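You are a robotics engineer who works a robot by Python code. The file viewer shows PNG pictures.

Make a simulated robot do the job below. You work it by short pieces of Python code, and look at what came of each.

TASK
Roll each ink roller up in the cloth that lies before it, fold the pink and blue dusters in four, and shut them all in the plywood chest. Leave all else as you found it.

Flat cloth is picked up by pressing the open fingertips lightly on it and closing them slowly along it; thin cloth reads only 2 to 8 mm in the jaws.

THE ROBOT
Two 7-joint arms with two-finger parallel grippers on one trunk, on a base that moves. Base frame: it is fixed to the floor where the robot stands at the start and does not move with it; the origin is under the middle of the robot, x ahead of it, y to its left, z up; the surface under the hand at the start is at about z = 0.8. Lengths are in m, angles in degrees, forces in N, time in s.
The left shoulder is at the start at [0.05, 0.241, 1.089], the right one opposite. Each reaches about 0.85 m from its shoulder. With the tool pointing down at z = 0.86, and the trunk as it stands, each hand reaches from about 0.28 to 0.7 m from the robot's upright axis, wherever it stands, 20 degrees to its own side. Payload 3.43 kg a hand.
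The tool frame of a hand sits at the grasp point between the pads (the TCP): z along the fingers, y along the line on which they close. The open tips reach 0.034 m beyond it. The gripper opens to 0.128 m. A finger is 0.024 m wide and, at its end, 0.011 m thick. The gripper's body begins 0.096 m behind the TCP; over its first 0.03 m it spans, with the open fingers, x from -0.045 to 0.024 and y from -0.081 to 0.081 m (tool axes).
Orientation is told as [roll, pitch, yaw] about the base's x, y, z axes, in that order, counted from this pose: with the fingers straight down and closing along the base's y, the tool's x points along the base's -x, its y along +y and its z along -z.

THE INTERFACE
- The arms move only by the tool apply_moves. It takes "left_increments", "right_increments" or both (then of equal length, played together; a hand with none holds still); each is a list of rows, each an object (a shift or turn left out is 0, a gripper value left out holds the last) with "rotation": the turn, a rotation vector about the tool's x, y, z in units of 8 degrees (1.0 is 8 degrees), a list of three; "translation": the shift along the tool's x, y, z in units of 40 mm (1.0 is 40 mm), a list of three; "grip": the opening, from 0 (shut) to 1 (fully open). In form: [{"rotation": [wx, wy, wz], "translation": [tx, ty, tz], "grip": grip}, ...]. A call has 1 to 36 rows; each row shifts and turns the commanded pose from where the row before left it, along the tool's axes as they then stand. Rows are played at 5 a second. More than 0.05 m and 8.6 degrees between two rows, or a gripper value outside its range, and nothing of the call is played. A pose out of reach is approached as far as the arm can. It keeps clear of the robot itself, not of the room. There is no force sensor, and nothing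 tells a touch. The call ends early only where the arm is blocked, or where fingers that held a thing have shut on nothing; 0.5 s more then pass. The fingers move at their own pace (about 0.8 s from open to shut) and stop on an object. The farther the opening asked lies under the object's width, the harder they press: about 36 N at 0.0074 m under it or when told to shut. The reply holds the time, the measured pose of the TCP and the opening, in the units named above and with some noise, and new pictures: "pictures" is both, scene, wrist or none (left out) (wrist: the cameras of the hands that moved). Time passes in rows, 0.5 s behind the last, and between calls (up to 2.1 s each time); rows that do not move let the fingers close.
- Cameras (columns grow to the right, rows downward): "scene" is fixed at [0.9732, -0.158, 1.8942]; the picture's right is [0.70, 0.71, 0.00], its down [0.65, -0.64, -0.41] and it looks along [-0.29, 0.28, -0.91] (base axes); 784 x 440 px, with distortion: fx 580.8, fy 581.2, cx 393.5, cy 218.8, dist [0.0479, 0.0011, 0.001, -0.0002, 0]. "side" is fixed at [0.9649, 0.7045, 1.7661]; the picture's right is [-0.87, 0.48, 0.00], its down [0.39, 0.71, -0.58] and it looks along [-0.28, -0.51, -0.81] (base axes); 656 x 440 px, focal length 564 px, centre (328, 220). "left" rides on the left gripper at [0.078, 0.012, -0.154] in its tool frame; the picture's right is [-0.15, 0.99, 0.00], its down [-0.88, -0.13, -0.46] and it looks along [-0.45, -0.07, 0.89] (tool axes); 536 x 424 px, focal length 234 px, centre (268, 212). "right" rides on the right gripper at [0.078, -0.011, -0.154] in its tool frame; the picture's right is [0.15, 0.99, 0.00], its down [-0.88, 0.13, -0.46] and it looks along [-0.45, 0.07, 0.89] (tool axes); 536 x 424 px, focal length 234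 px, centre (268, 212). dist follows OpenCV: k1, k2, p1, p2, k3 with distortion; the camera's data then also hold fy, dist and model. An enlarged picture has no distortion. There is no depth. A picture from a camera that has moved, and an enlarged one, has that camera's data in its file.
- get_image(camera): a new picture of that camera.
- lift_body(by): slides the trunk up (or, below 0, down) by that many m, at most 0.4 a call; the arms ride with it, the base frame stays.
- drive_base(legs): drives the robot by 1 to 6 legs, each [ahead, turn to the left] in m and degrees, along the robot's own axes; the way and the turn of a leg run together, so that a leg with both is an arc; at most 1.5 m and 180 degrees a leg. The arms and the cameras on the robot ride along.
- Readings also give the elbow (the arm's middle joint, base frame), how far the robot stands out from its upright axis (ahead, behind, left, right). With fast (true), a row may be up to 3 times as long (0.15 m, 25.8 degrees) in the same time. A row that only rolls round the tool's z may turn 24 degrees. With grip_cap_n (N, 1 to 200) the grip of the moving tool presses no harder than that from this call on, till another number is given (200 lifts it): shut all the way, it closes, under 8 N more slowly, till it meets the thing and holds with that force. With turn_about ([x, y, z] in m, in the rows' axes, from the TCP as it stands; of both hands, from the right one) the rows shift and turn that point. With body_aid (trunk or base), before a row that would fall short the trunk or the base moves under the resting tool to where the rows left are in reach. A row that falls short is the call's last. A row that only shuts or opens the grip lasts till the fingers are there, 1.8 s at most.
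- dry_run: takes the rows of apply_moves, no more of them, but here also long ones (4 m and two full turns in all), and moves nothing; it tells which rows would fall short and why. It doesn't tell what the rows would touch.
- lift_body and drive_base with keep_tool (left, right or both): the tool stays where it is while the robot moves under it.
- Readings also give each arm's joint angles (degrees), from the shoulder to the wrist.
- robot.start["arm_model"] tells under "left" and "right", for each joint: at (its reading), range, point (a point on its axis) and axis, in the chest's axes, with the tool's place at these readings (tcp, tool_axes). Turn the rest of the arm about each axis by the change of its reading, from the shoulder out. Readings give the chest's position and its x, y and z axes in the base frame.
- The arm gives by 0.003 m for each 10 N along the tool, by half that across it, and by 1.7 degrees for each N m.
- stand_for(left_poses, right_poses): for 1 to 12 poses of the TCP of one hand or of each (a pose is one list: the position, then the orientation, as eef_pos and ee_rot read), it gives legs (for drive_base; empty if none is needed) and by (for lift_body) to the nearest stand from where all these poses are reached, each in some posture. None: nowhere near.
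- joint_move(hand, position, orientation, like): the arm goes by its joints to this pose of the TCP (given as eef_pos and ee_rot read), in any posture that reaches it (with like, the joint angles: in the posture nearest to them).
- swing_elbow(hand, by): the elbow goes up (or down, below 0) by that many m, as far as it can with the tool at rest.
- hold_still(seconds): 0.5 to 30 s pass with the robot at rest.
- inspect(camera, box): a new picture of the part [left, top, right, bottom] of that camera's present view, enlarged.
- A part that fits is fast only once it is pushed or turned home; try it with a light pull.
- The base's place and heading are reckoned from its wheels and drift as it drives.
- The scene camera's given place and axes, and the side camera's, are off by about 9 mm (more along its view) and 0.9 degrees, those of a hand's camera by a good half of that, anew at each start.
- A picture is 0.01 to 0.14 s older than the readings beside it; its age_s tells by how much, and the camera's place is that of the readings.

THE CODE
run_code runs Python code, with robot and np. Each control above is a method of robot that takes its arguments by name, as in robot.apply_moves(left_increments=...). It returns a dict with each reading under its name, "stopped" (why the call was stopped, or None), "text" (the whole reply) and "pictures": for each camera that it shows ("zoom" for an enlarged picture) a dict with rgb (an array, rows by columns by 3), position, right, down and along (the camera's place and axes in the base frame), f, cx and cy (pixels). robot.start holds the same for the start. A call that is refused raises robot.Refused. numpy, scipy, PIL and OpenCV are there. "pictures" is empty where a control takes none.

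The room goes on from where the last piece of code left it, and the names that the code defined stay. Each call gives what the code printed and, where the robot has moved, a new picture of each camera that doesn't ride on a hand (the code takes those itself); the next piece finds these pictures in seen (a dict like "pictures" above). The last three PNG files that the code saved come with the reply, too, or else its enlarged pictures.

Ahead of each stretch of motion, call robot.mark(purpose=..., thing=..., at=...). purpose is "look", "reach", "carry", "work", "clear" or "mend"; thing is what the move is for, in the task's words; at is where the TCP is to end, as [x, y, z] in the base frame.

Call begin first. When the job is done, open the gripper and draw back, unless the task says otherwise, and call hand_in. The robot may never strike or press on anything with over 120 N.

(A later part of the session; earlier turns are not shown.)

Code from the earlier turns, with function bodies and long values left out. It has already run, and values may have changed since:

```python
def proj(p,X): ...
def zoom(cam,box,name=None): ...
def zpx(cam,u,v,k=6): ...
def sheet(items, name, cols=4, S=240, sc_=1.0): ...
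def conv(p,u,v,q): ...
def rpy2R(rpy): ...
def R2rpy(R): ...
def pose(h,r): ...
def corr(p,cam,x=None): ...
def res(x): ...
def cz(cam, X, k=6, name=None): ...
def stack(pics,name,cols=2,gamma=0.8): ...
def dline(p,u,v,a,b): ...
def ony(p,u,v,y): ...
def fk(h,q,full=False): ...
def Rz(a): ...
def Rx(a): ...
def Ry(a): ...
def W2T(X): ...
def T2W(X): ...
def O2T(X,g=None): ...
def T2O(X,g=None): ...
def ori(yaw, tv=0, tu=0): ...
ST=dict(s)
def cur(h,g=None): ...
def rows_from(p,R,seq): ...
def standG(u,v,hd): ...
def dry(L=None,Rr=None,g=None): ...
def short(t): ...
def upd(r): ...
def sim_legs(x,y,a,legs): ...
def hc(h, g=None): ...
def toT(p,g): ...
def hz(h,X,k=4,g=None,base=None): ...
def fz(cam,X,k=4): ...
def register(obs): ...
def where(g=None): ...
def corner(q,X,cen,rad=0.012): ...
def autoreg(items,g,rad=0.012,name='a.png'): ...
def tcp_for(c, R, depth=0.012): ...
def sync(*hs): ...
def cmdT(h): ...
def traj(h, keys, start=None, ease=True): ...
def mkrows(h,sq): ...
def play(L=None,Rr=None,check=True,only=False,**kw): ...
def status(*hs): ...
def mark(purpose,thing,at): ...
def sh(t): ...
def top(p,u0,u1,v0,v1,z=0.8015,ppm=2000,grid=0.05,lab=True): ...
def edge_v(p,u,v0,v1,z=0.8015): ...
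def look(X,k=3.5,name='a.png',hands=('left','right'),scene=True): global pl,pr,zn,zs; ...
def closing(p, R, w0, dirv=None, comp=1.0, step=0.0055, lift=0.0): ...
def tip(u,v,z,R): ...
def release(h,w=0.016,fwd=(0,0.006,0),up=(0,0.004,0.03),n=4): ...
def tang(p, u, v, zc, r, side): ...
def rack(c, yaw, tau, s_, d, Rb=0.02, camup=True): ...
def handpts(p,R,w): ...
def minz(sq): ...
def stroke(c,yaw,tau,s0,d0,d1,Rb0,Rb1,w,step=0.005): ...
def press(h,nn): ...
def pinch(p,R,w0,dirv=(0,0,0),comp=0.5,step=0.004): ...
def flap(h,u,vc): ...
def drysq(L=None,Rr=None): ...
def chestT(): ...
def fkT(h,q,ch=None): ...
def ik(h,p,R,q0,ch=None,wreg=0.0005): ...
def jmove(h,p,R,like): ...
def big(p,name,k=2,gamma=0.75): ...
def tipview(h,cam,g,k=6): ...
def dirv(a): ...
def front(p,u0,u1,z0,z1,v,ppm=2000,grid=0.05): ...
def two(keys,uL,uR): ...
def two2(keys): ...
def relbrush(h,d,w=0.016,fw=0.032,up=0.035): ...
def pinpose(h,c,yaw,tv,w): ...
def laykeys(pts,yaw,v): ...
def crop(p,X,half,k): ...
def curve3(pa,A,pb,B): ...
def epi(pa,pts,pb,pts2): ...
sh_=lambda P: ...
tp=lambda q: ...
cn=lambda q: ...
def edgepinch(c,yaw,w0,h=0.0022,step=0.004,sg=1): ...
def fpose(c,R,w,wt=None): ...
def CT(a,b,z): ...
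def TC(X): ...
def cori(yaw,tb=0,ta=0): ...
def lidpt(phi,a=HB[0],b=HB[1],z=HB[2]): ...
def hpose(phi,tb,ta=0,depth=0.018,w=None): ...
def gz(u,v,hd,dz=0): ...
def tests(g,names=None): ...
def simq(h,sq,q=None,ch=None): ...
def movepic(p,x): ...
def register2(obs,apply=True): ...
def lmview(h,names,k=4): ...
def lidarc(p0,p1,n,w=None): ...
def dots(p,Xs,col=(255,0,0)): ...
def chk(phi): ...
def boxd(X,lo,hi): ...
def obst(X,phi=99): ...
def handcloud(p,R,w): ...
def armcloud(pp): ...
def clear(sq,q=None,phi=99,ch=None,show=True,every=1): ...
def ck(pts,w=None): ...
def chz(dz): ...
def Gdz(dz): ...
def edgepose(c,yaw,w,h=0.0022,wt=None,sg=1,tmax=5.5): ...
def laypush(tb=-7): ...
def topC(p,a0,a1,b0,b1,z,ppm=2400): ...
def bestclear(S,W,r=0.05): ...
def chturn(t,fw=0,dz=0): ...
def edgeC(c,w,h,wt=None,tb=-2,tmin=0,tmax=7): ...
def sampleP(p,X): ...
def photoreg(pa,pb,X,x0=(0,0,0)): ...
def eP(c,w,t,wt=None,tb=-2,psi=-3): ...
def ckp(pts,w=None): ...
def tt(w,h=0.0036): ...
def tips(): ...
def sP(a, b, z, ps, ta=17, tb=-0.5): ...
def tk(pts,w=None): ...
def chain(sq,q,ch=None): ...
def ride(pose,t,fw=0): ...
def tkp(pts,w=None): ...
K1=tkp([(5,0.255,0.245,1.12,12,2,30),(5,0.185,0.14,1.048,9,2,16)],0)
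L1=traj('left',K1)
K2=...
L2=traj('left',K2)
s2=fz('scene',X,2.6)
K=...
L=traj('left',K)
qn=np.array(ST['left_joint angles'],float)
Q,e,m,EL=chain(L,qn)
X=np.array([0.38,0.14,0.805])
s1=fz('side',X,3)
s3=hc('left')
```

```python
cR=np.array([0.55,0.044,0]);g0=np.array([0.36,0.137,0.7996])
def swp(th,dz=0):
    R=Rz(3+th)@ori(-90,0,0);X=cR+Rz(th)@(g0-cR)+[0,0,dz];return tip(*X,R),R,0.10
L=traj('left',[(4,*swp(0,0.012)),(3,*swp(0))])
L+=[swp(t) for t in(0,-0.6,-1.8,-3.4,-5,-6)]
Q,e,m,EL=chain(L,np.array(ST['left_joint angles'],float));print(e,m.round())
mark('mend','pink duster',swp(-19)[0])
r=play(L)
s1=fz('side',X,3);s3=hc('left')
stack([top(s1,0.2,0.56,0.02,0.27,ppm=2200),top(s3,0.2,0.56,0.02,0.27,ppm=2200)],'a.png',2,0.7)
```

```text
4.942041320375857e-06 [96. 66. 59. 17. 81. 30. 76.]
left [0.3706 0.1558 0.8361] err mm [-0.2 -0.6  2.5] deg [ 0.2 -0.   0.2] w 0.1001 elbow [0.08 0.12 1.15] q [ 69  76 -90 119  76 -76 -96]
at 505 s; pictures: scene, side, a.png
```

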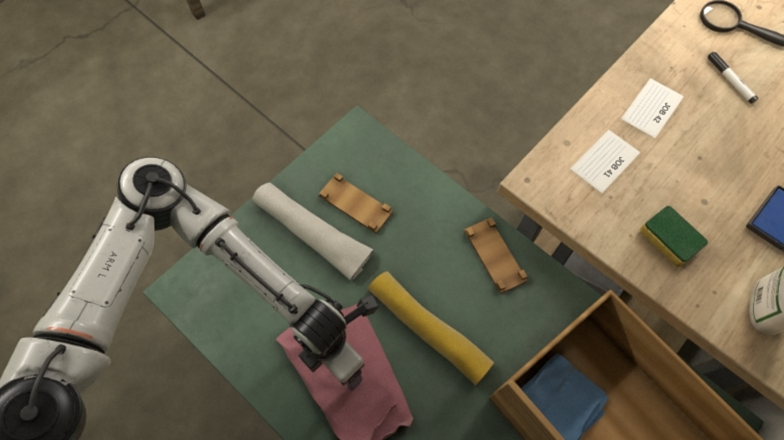

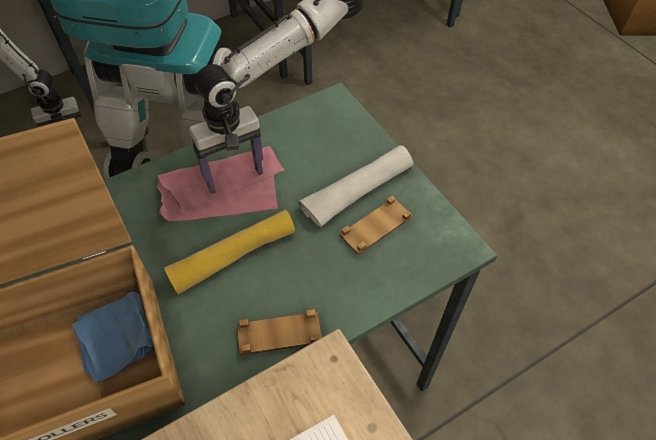

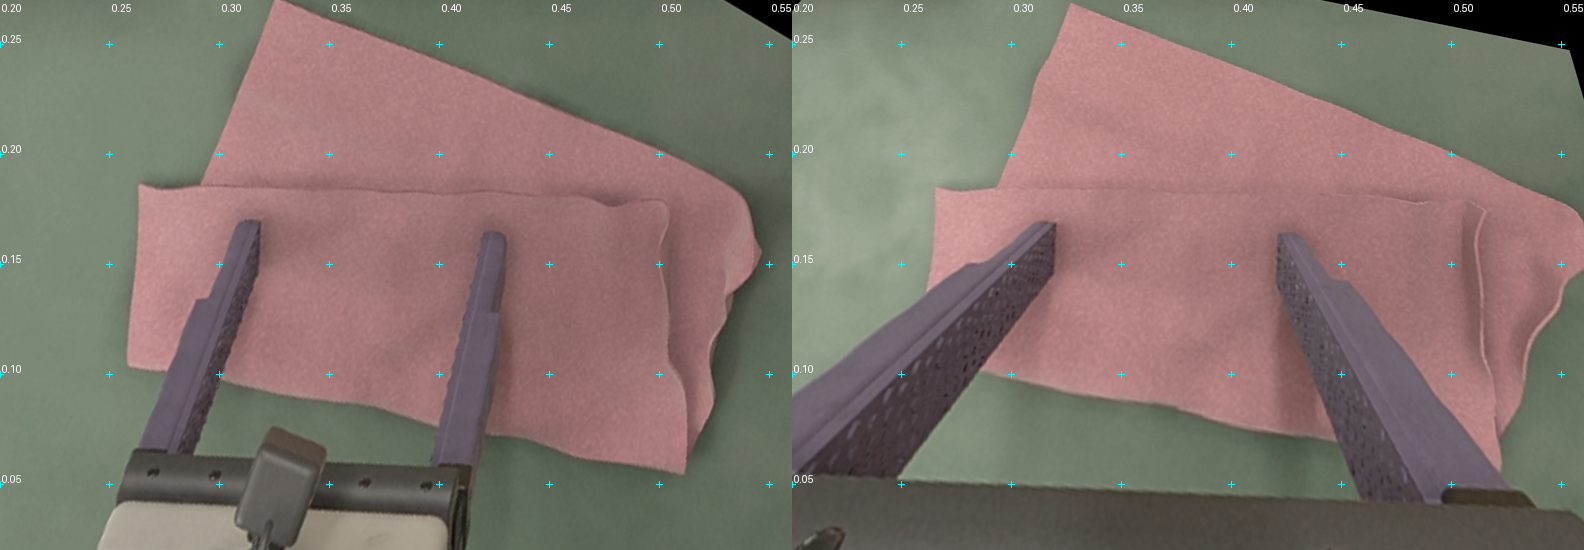

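```python
L=[swp(t) for t in(-5.4,-3.8,-1.6,0.4,1.6,2)]
L+=traj('left',[(2,*swp(2,0.014))]+tkp([(6,0.243,0.128,0.822,4,0,-3)],0.0),start=L[-1])
Q,e,m,EL=chain(L,np.array(ST['left_joint angles'],float));print(e,m.round())
mark('mend','pink duster',L[-1][0])
r=play(L)
X=np.array([0.37,0.14,0.805])
s1=fz('side',X,3);s3=hc('left');s4=hz('left',np.array([0.26,0.15,0.801]),2.5);s5=fz('scene',X,2.6)
stack([top(s1,0.2,0.56,0.02,0.27,ppm=2200),top(s3,0.2,0.56,0.02,0.27,ppm=2200),top(s4,0.2,0.34,0.08,0.2,ppm=4500,grid=0.02),top(s5,0.2,0.56,0.02,0.27,ppm=2200)],'a.png',2,0.7)
```

```text
7.960271656097682e-06 [101.  47.  56.  13.  87.  39.  71.]
left [0.2453 0.1289 0.855 ] err mm [ 0.6  0.8 -1. ] deg [-0.1 -0.2  0.3] w 0.0 elbow [-0.01  0.04  1.2 ] q [  65  100  -89  131   77  -72 -100]
at 509 s; pictures: scene, side, a.png
```

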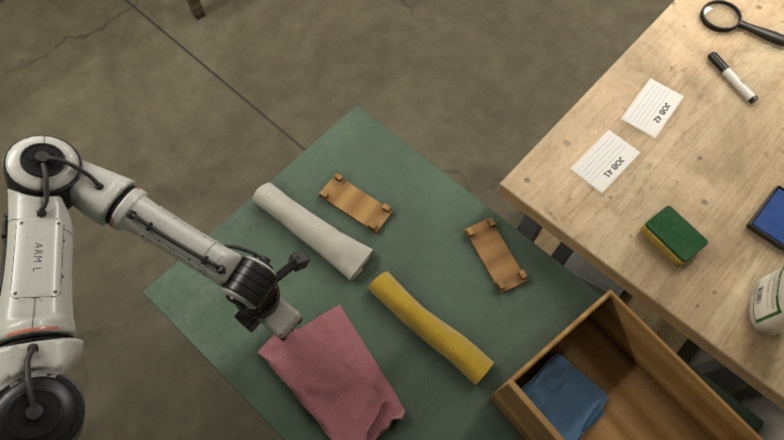

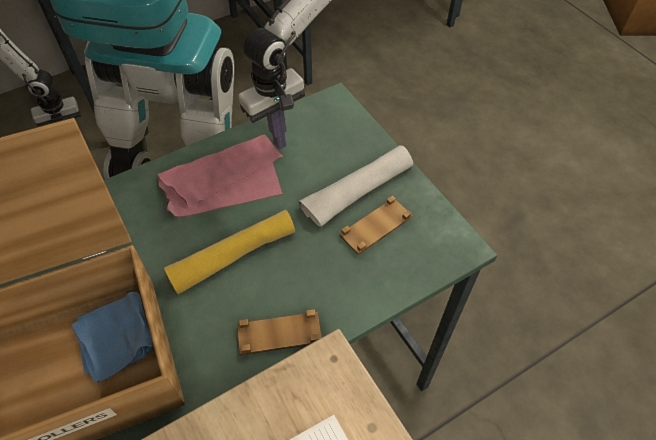

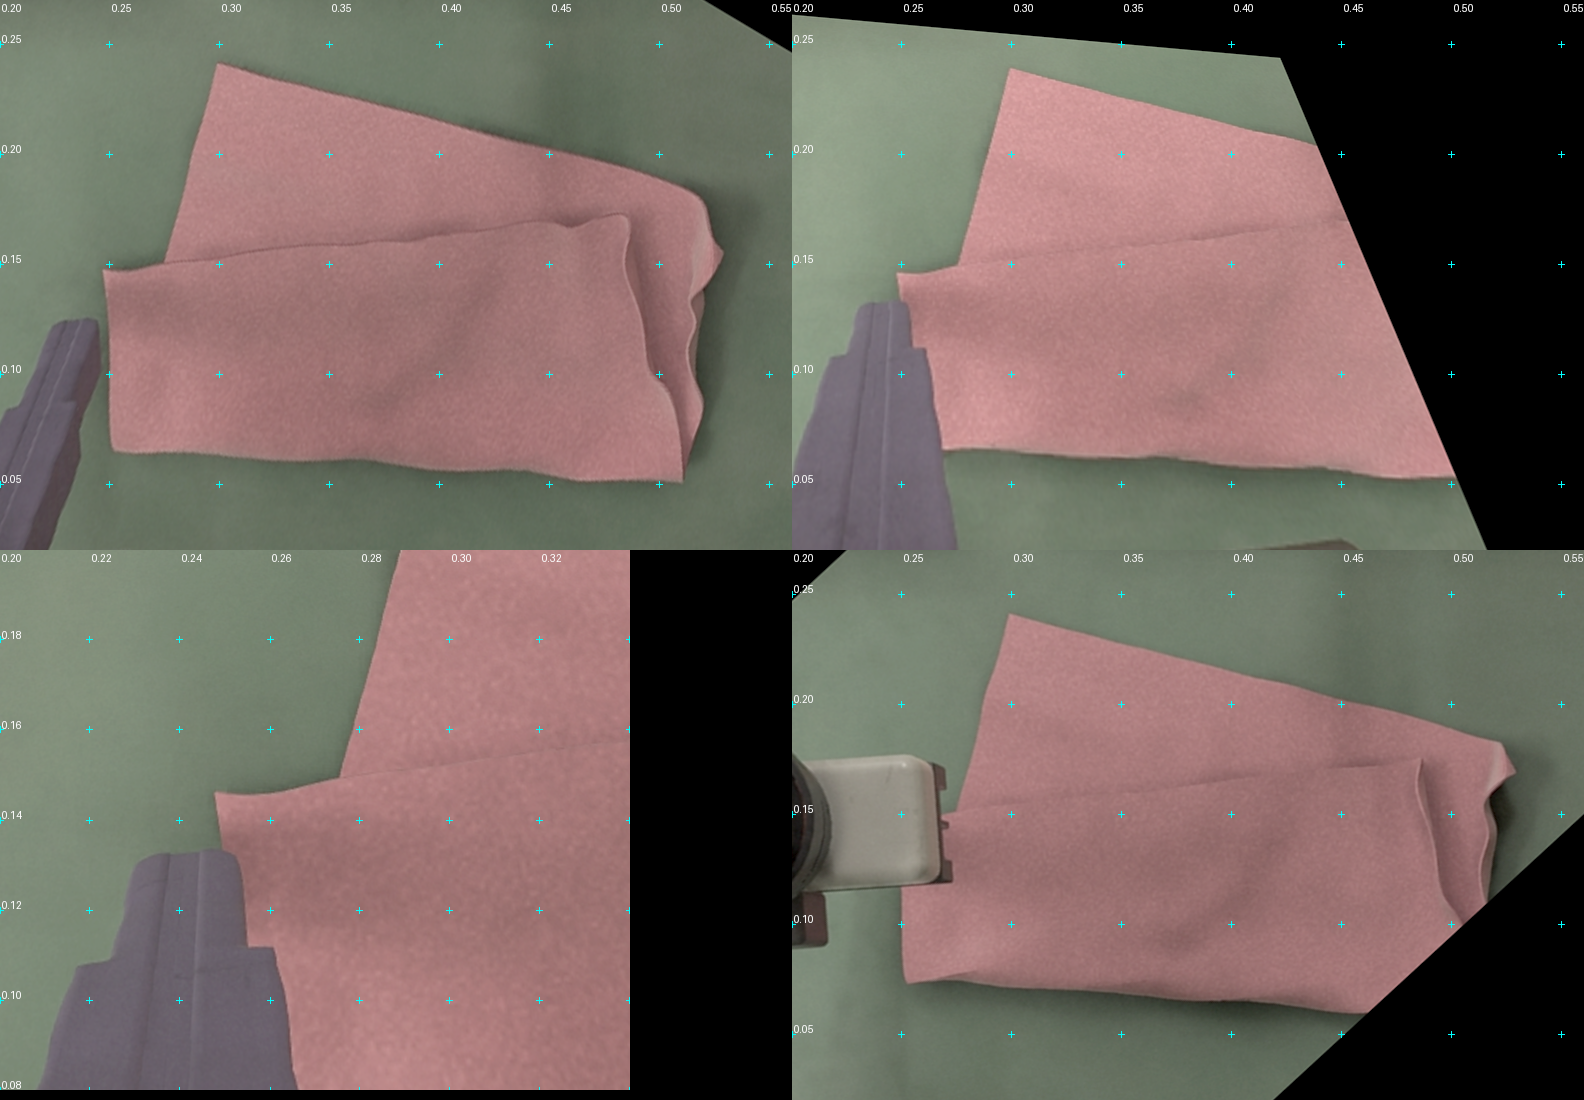

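```python
cR=np.array([0.547,0.0447,0]);g0=np.array([0.2462,0.131,0.7998])
def swp(th,dz=0,off=(0,0)):
    R=Rz(4+th)@ori(-90,0,-3);X=cR+Rz(th)@(g0-cR)+[off[0],off[1],dz];return tip(*X,R),R,0.0
L=traj('left',[(2,*swp(0,0.008)),(3,*swp(0))])
L+=[swp(t) for t in(0,-0.5,-1.5,-2.8,-4,-5.2,-6)]
mark('mend','pink duster',swp(-17)[0])
r=play(L)
def look2():
    global s1,s5,s3
    s1=fz('side',X,3);s5=fz('scene',X,2.6);s3=hc('left')
    stack([top(s1,0.2,0.56,0.02,0.29,ppm=2200),top(s5,0.2,0.56,0.02,0.29,ppm=2200),s1,s3],'a.png',2,0.7)
look2()
```

```text
left [0.2593 0.1615 0.8359] err mm [ 0.7 -0.4  2.1] deg [-0.2 -0.2  0.2] w 0.0 elbow [0.01 0.06 1.19] q [  64   94  -89  123   77  -71 -108]
at 512 s; pictures: scene, side, a.png
```

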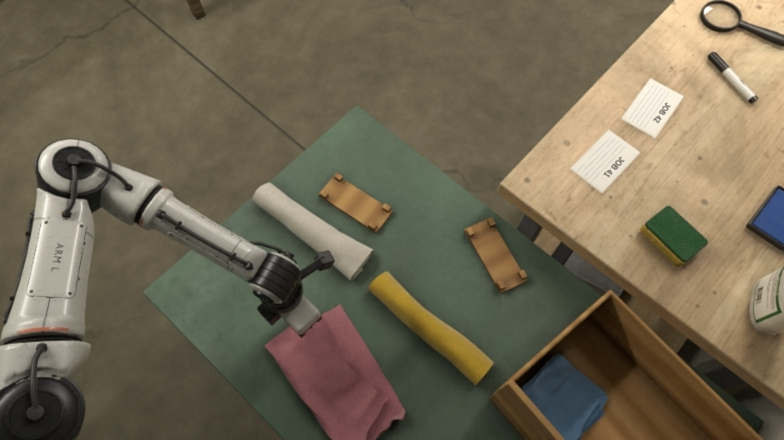

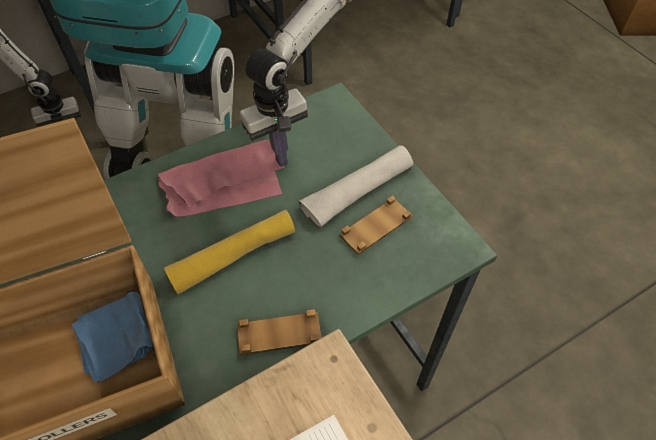

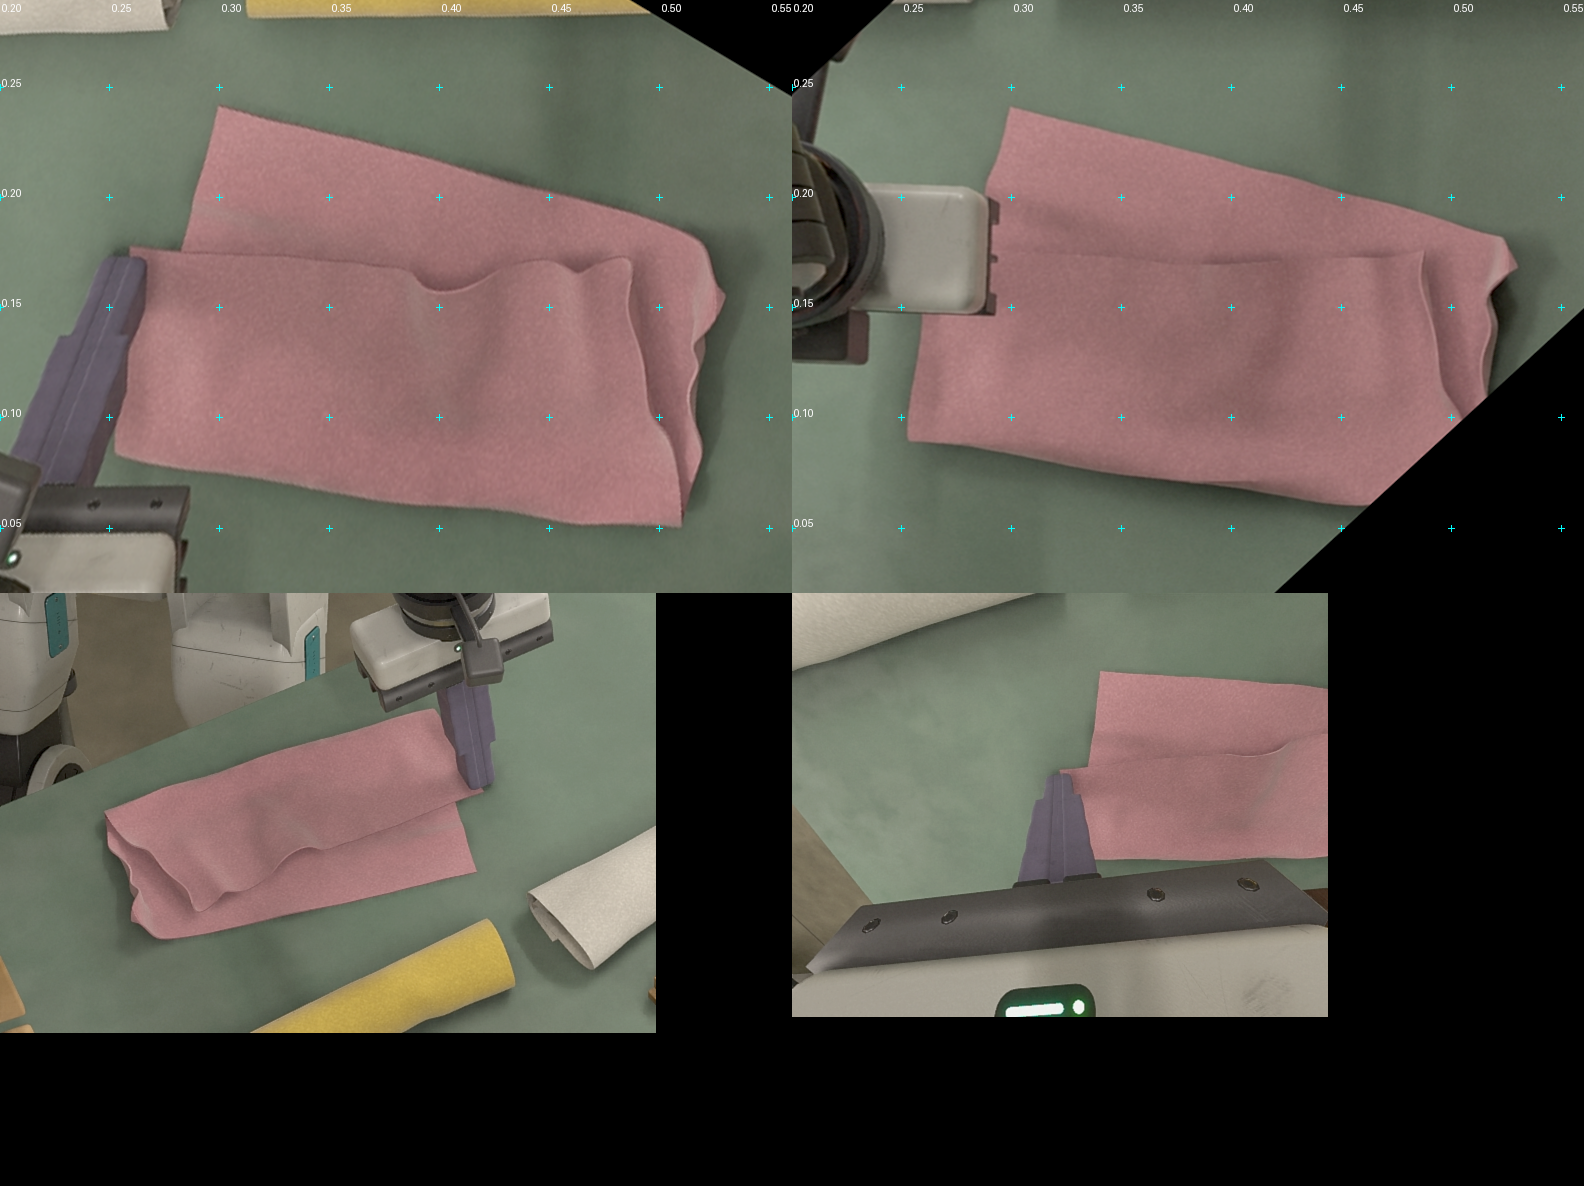

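```python
L=[swp(t) for t in(-6.6,-7.7,-9,-10.3,-11.4,-12)]
r=play(L);look2()
```

```text
left [0.2729 0.1907 0.8359] err mm [ 0.4 -0.7  2.1] deg [ 0.2 -0.   0.1] w 0.0 elbow [0.03 0.08 1.18] q [  64   90  -87  117   78  -73 -116]
at 513 s; pictures: scene, side, a.png
```

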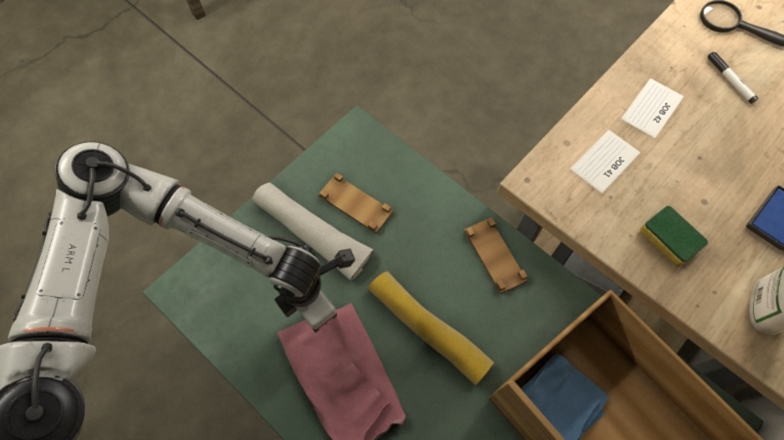

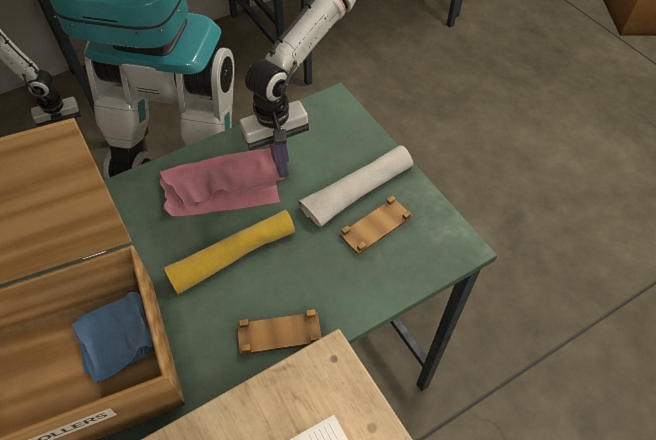

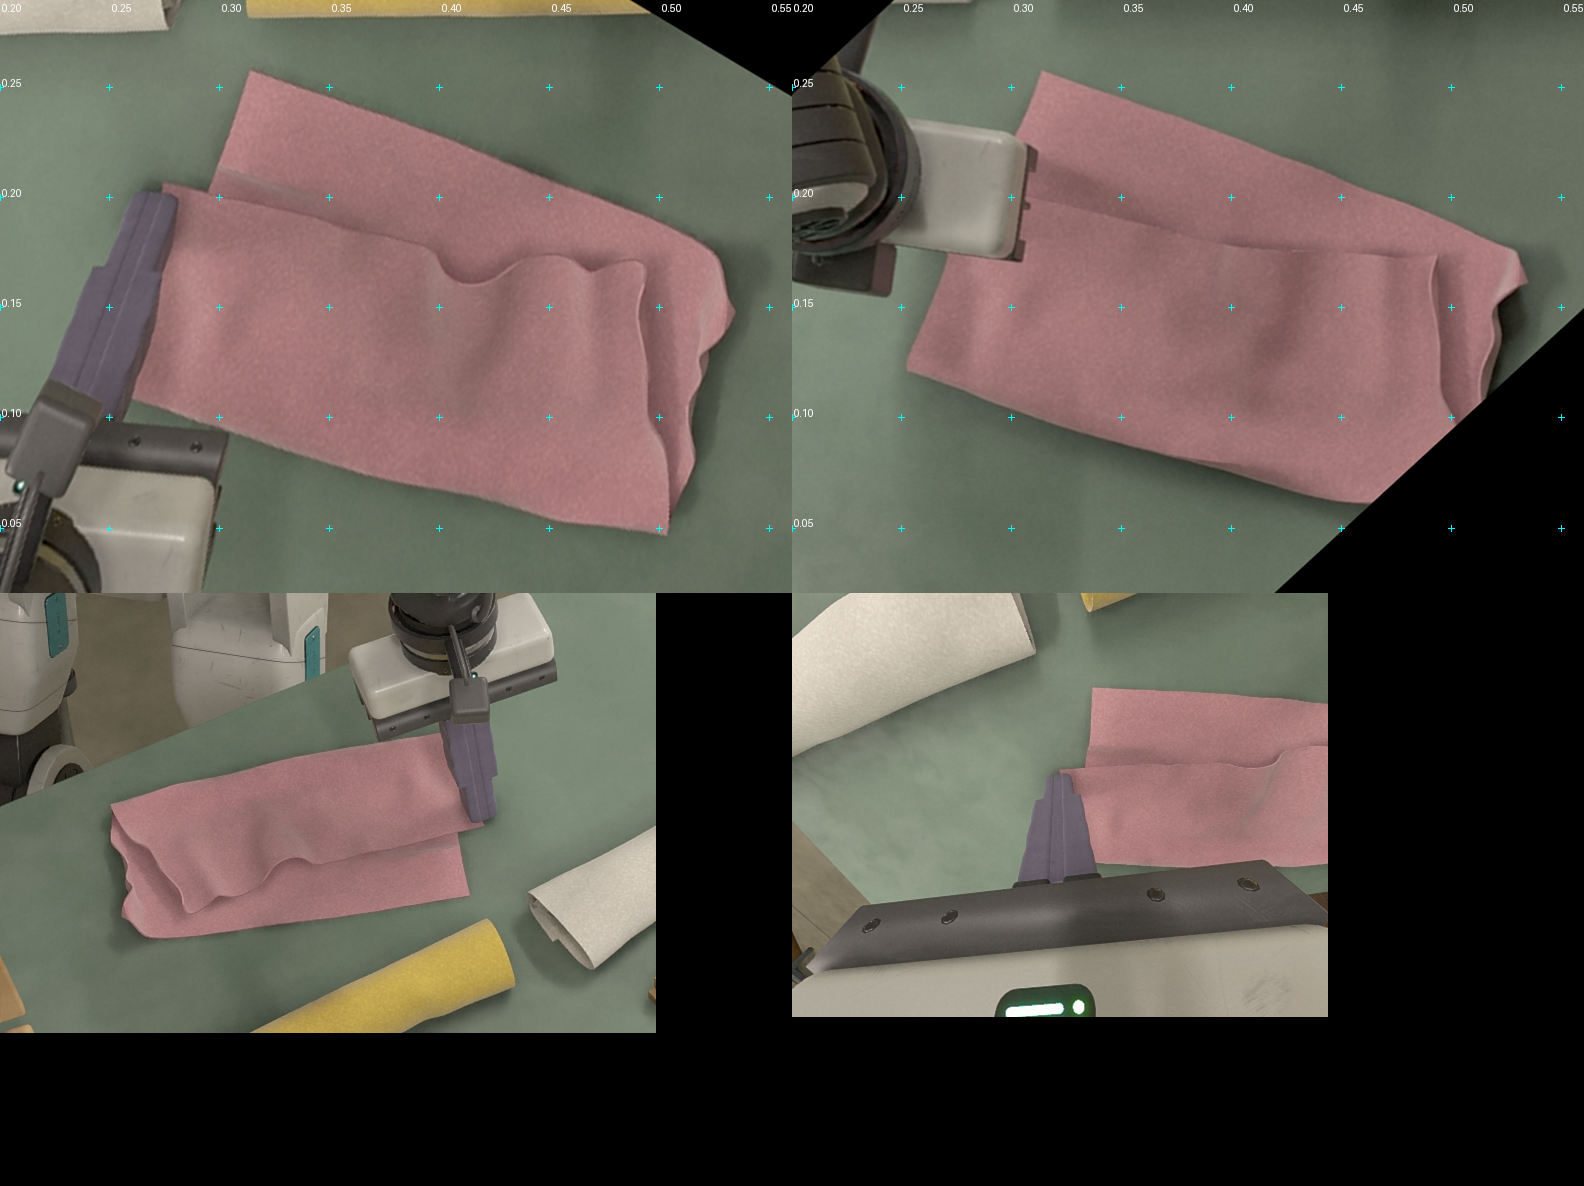

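```python
s4=hz('left',np.array([0.295,0.23,0.801]),2.5)
RA=Rz(56)@ori(-90,6,0);A0=np.array([0.3145,0.248,0.7992])
def abP(w,dz=0,wt=None,A=None): return (A0 if A is None else A)+[0,0,dz]-RA@np.array([-0.011,w/2,0.034]),RA,(w if wt is None else wt)
wA=0.0587
p,R=cmdT('left')
L=traj('left',[(2,p+[0,0,0.014],R,0.0),(9,*abP(wA,0.016))])
Q,e,m,EL=chain(L,np.array(ST['left_joint angles'],float));print(e,m.round())
mark('mend','pink duster',abP(wA)[0])
r=play(L)
s4=hz('left',np.array([0.295,0.225,0.801]),2.2);s1=fz('side',np.array([0.295,0.225,0.801]),7)
p,R,_=abP(wA);cp=[p+R@[-0.011,sg*(wA/2+y),0.034] for sg in(-1,1) for y in(0,0.009)];cp=[np.r_[c[:2],0.801] for c in cp]
stack([top(dots(s4,cp),0.24,0.36,0.17,0.29,ppm=5000,grid=0.02),top(dots(s1,cp),0.24,0.36,0.17,0.29,ppm=5000,grid=0.02)],'a.png',2,0.7)
```

```text
1.207824495202999e-05 [103.  56.  61.  27.  85.  37.  55.]
Traceback (most recent call last):
  File "code227", line 10, in <module>
    r=play(L)
  File "code22", line 37, in play
    assert mt<0.0499*k and mr<8.55*k,(h,mt,mr)
           ^^^^^^^^^^^^^^^^^^^^^^^^^
AssertionError: ('left', np.float64(0.007539499695480401), np.float64(10.12077433253003))
at 513 s; pictures: 1468_zoom.png
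```

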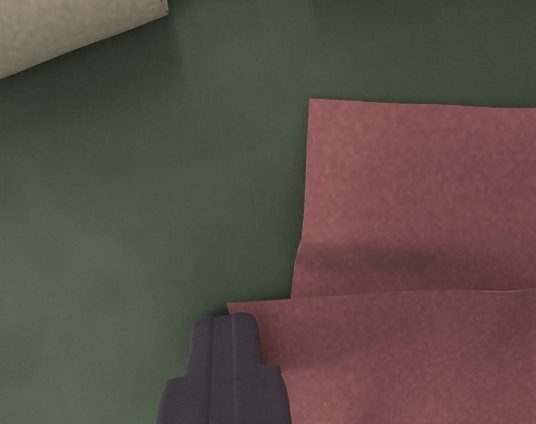

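```python
p,R=cmdT('left')
L=traj('left',[(2,p+[0,0,0.014],R,0.0),(11,*abP(wA,0.016))])
mark('mend','pink duster',abP(wA)[0])
r=play(L)
s4=hz('left',np.array([0.295,0.225,0.801]),2.2);s1=fz('side',np.array([0.295,0.225,0.801]),7)
p,R,_=abP(wA);cp=[p+R@[-0.011,sg*(wA/2+y),0.034] for sg in(-1,1) for y in(0,0.009)];cp=[np.r_[c[:2],0.801] for c in cp]
stack([top(dots(s4,cp),0.24,0.36,0.17,0.29,ppm=5000,grid=0.02),top(dots(s1,cp),0.24,0.36,0.17,0.29,ppm=5000,grid=0.02)],'a.png',2,0.7)
```

```text
left [0.2923 0.2288 0.8491] err mm [ 0.3  1.  -1.1] deg [-0.1 -0.1  0.1] w 0.059 elbow [0.05 0.1  1.17] q [ 64  84 -81 111  76 -78 -53]
at 517 s; pictures: scene, side, a.png
```

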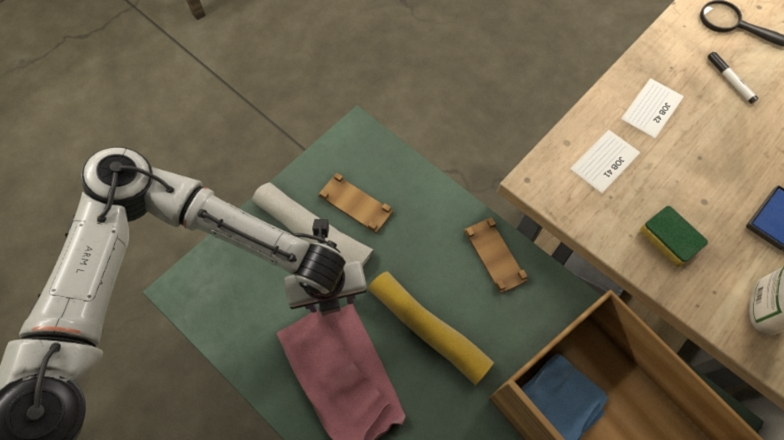

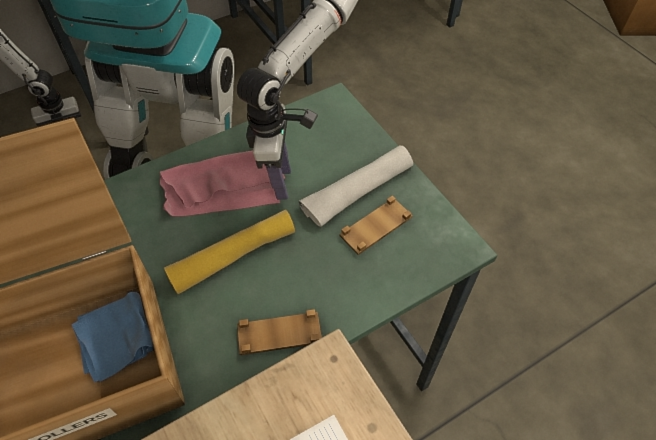

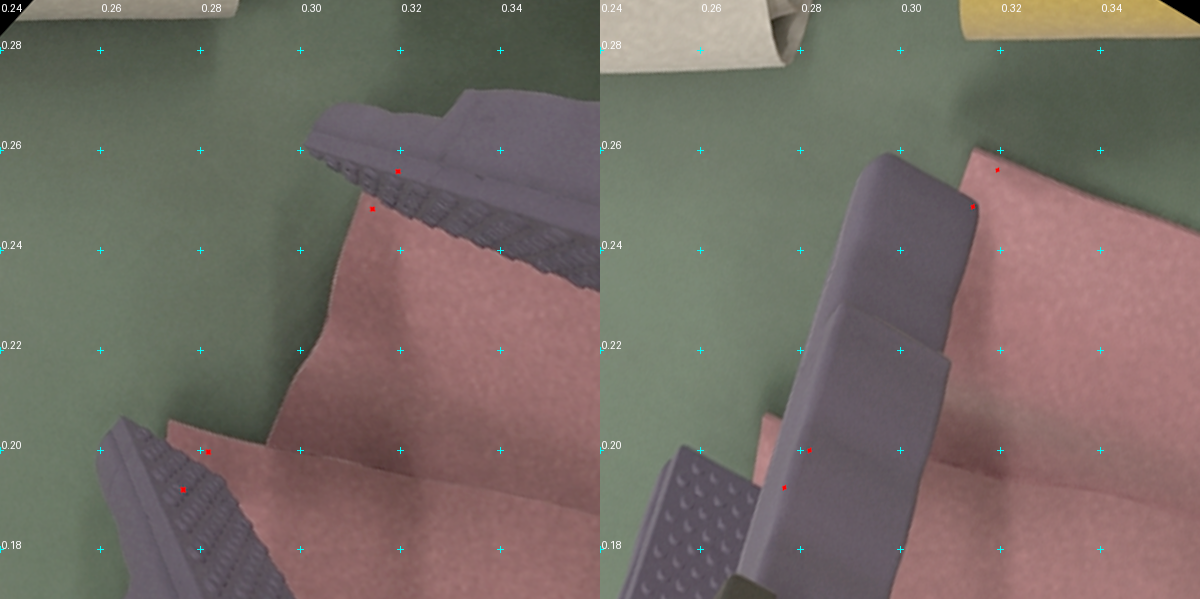

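```python
A0=np.array([0.3162,0.2472,0.7994])
L=traj('left',[(2,*abP(wA,0.005)),(2,*abP(wA))])
ws=list(np.arange(wA,0.036,-0.0037));L+=[abP(l,wt=w) for l,w in zip([wA]+ws,ws+[ws[-1]])]
r=play(L);look2()
```

```text
left [0.3005 0.2361 0.8364] err mm [ 0.6 -0.1  2. ] deg [-0.2 -0.2  0.2] w 0.0355 elbow [0.06 0.11 1.16] q [ 70  82 -89 108  76 -76 -53]
at 520 s; pictures: scene, side, a.png
```

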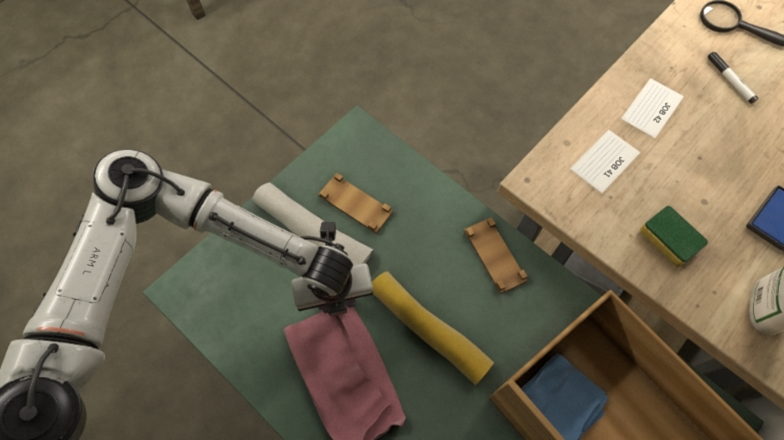

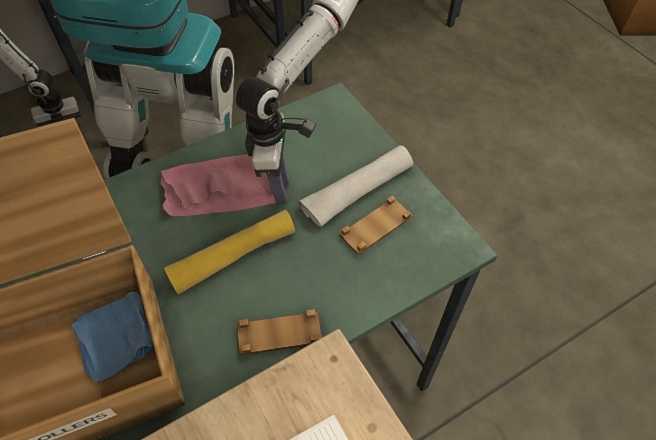

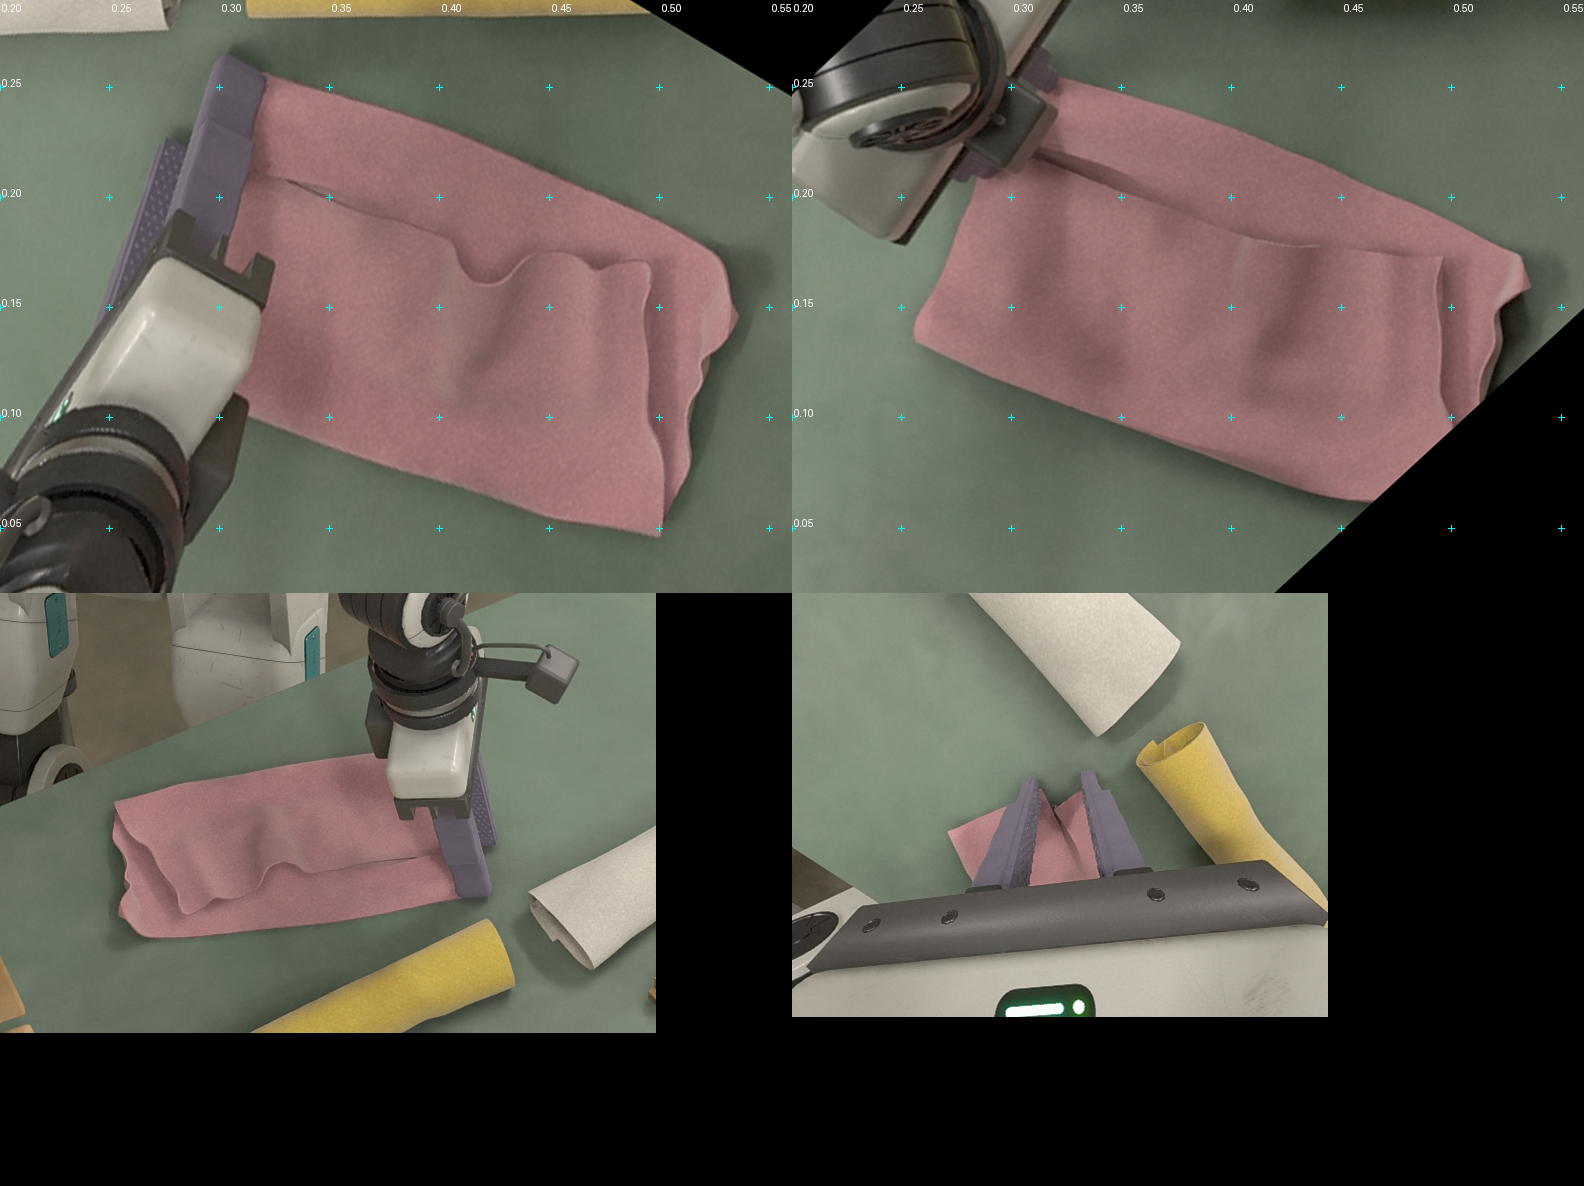

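```python
Y=np.array([0.31,0.215,0.803])
stack([hz('left',Y,5),fz('side',Y+[0.03,0,0],10),fz('scene',Y+[0.03,0,0],10),hz('left',np.array([0.27,0.16,0.803]),5)],'a.png',2,0.7)
```

```text
at 520 s; pictures: a.png
```

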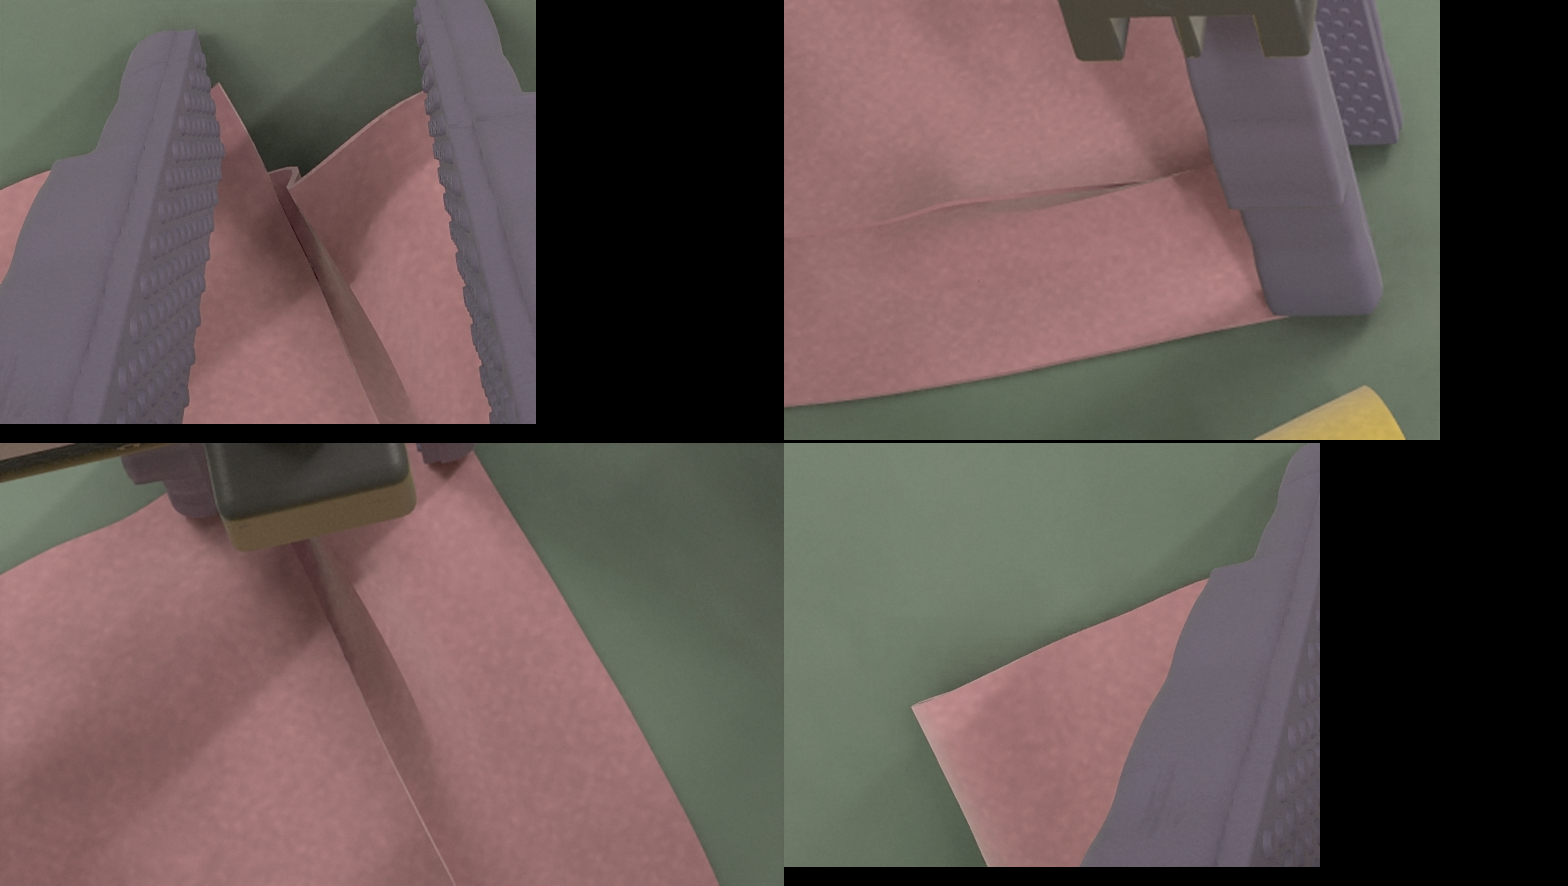

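```python
def abQ(w,ps,dz=0,wt=None):
    R=Rz(ps)@ori(-90,6,0);return A0+[0,0,dz]-R@np.array([-0.011,w/2,0.034]),R,(w if wt is None else wt)
L=[abQ(0.0355,55,wt=0.040),abQ(0.040,53,wt=0.044),abQ(0.044,51,wt=0.048),abQ(0.048,49),abQ(0.048,47,0.008)]
Rn=Rz(-12)@ori(-90,0,2)
L+=traj('left',[(10,tip(0.288,0.19,0.822,Rn),Rn,0.043)],start=L[-1])
mark('mend','pink duster',L[-1][0])
r=play(L)
Y=np.array([0.295,0.20,0.801]);s4=hz('left',Y,1.8);s1=fz('side',X,3);s5=fz('scene',X,2.6)
stack([top(s1,0.2,0.56,0.02,0.29,ppm=2200),top(s5,0.2,0.56,0.02,0.29,ppm=2200),top(s4,0.22,0.38,0.14,0.27,ppm=4500,grid=0.02),s4],'a.png',2,0.7)
```

```text
left [0.2878 0.1907 0.8548] err mm [ 1.   0.5 -1.2] deg [ 0.1 -0.   0.1] w 0.0425 elbow [0.02 0.07 1.18] q [  67   92  -86  117   83  -71 -123]
at 523 s; pictures: scene, side, a.png
```

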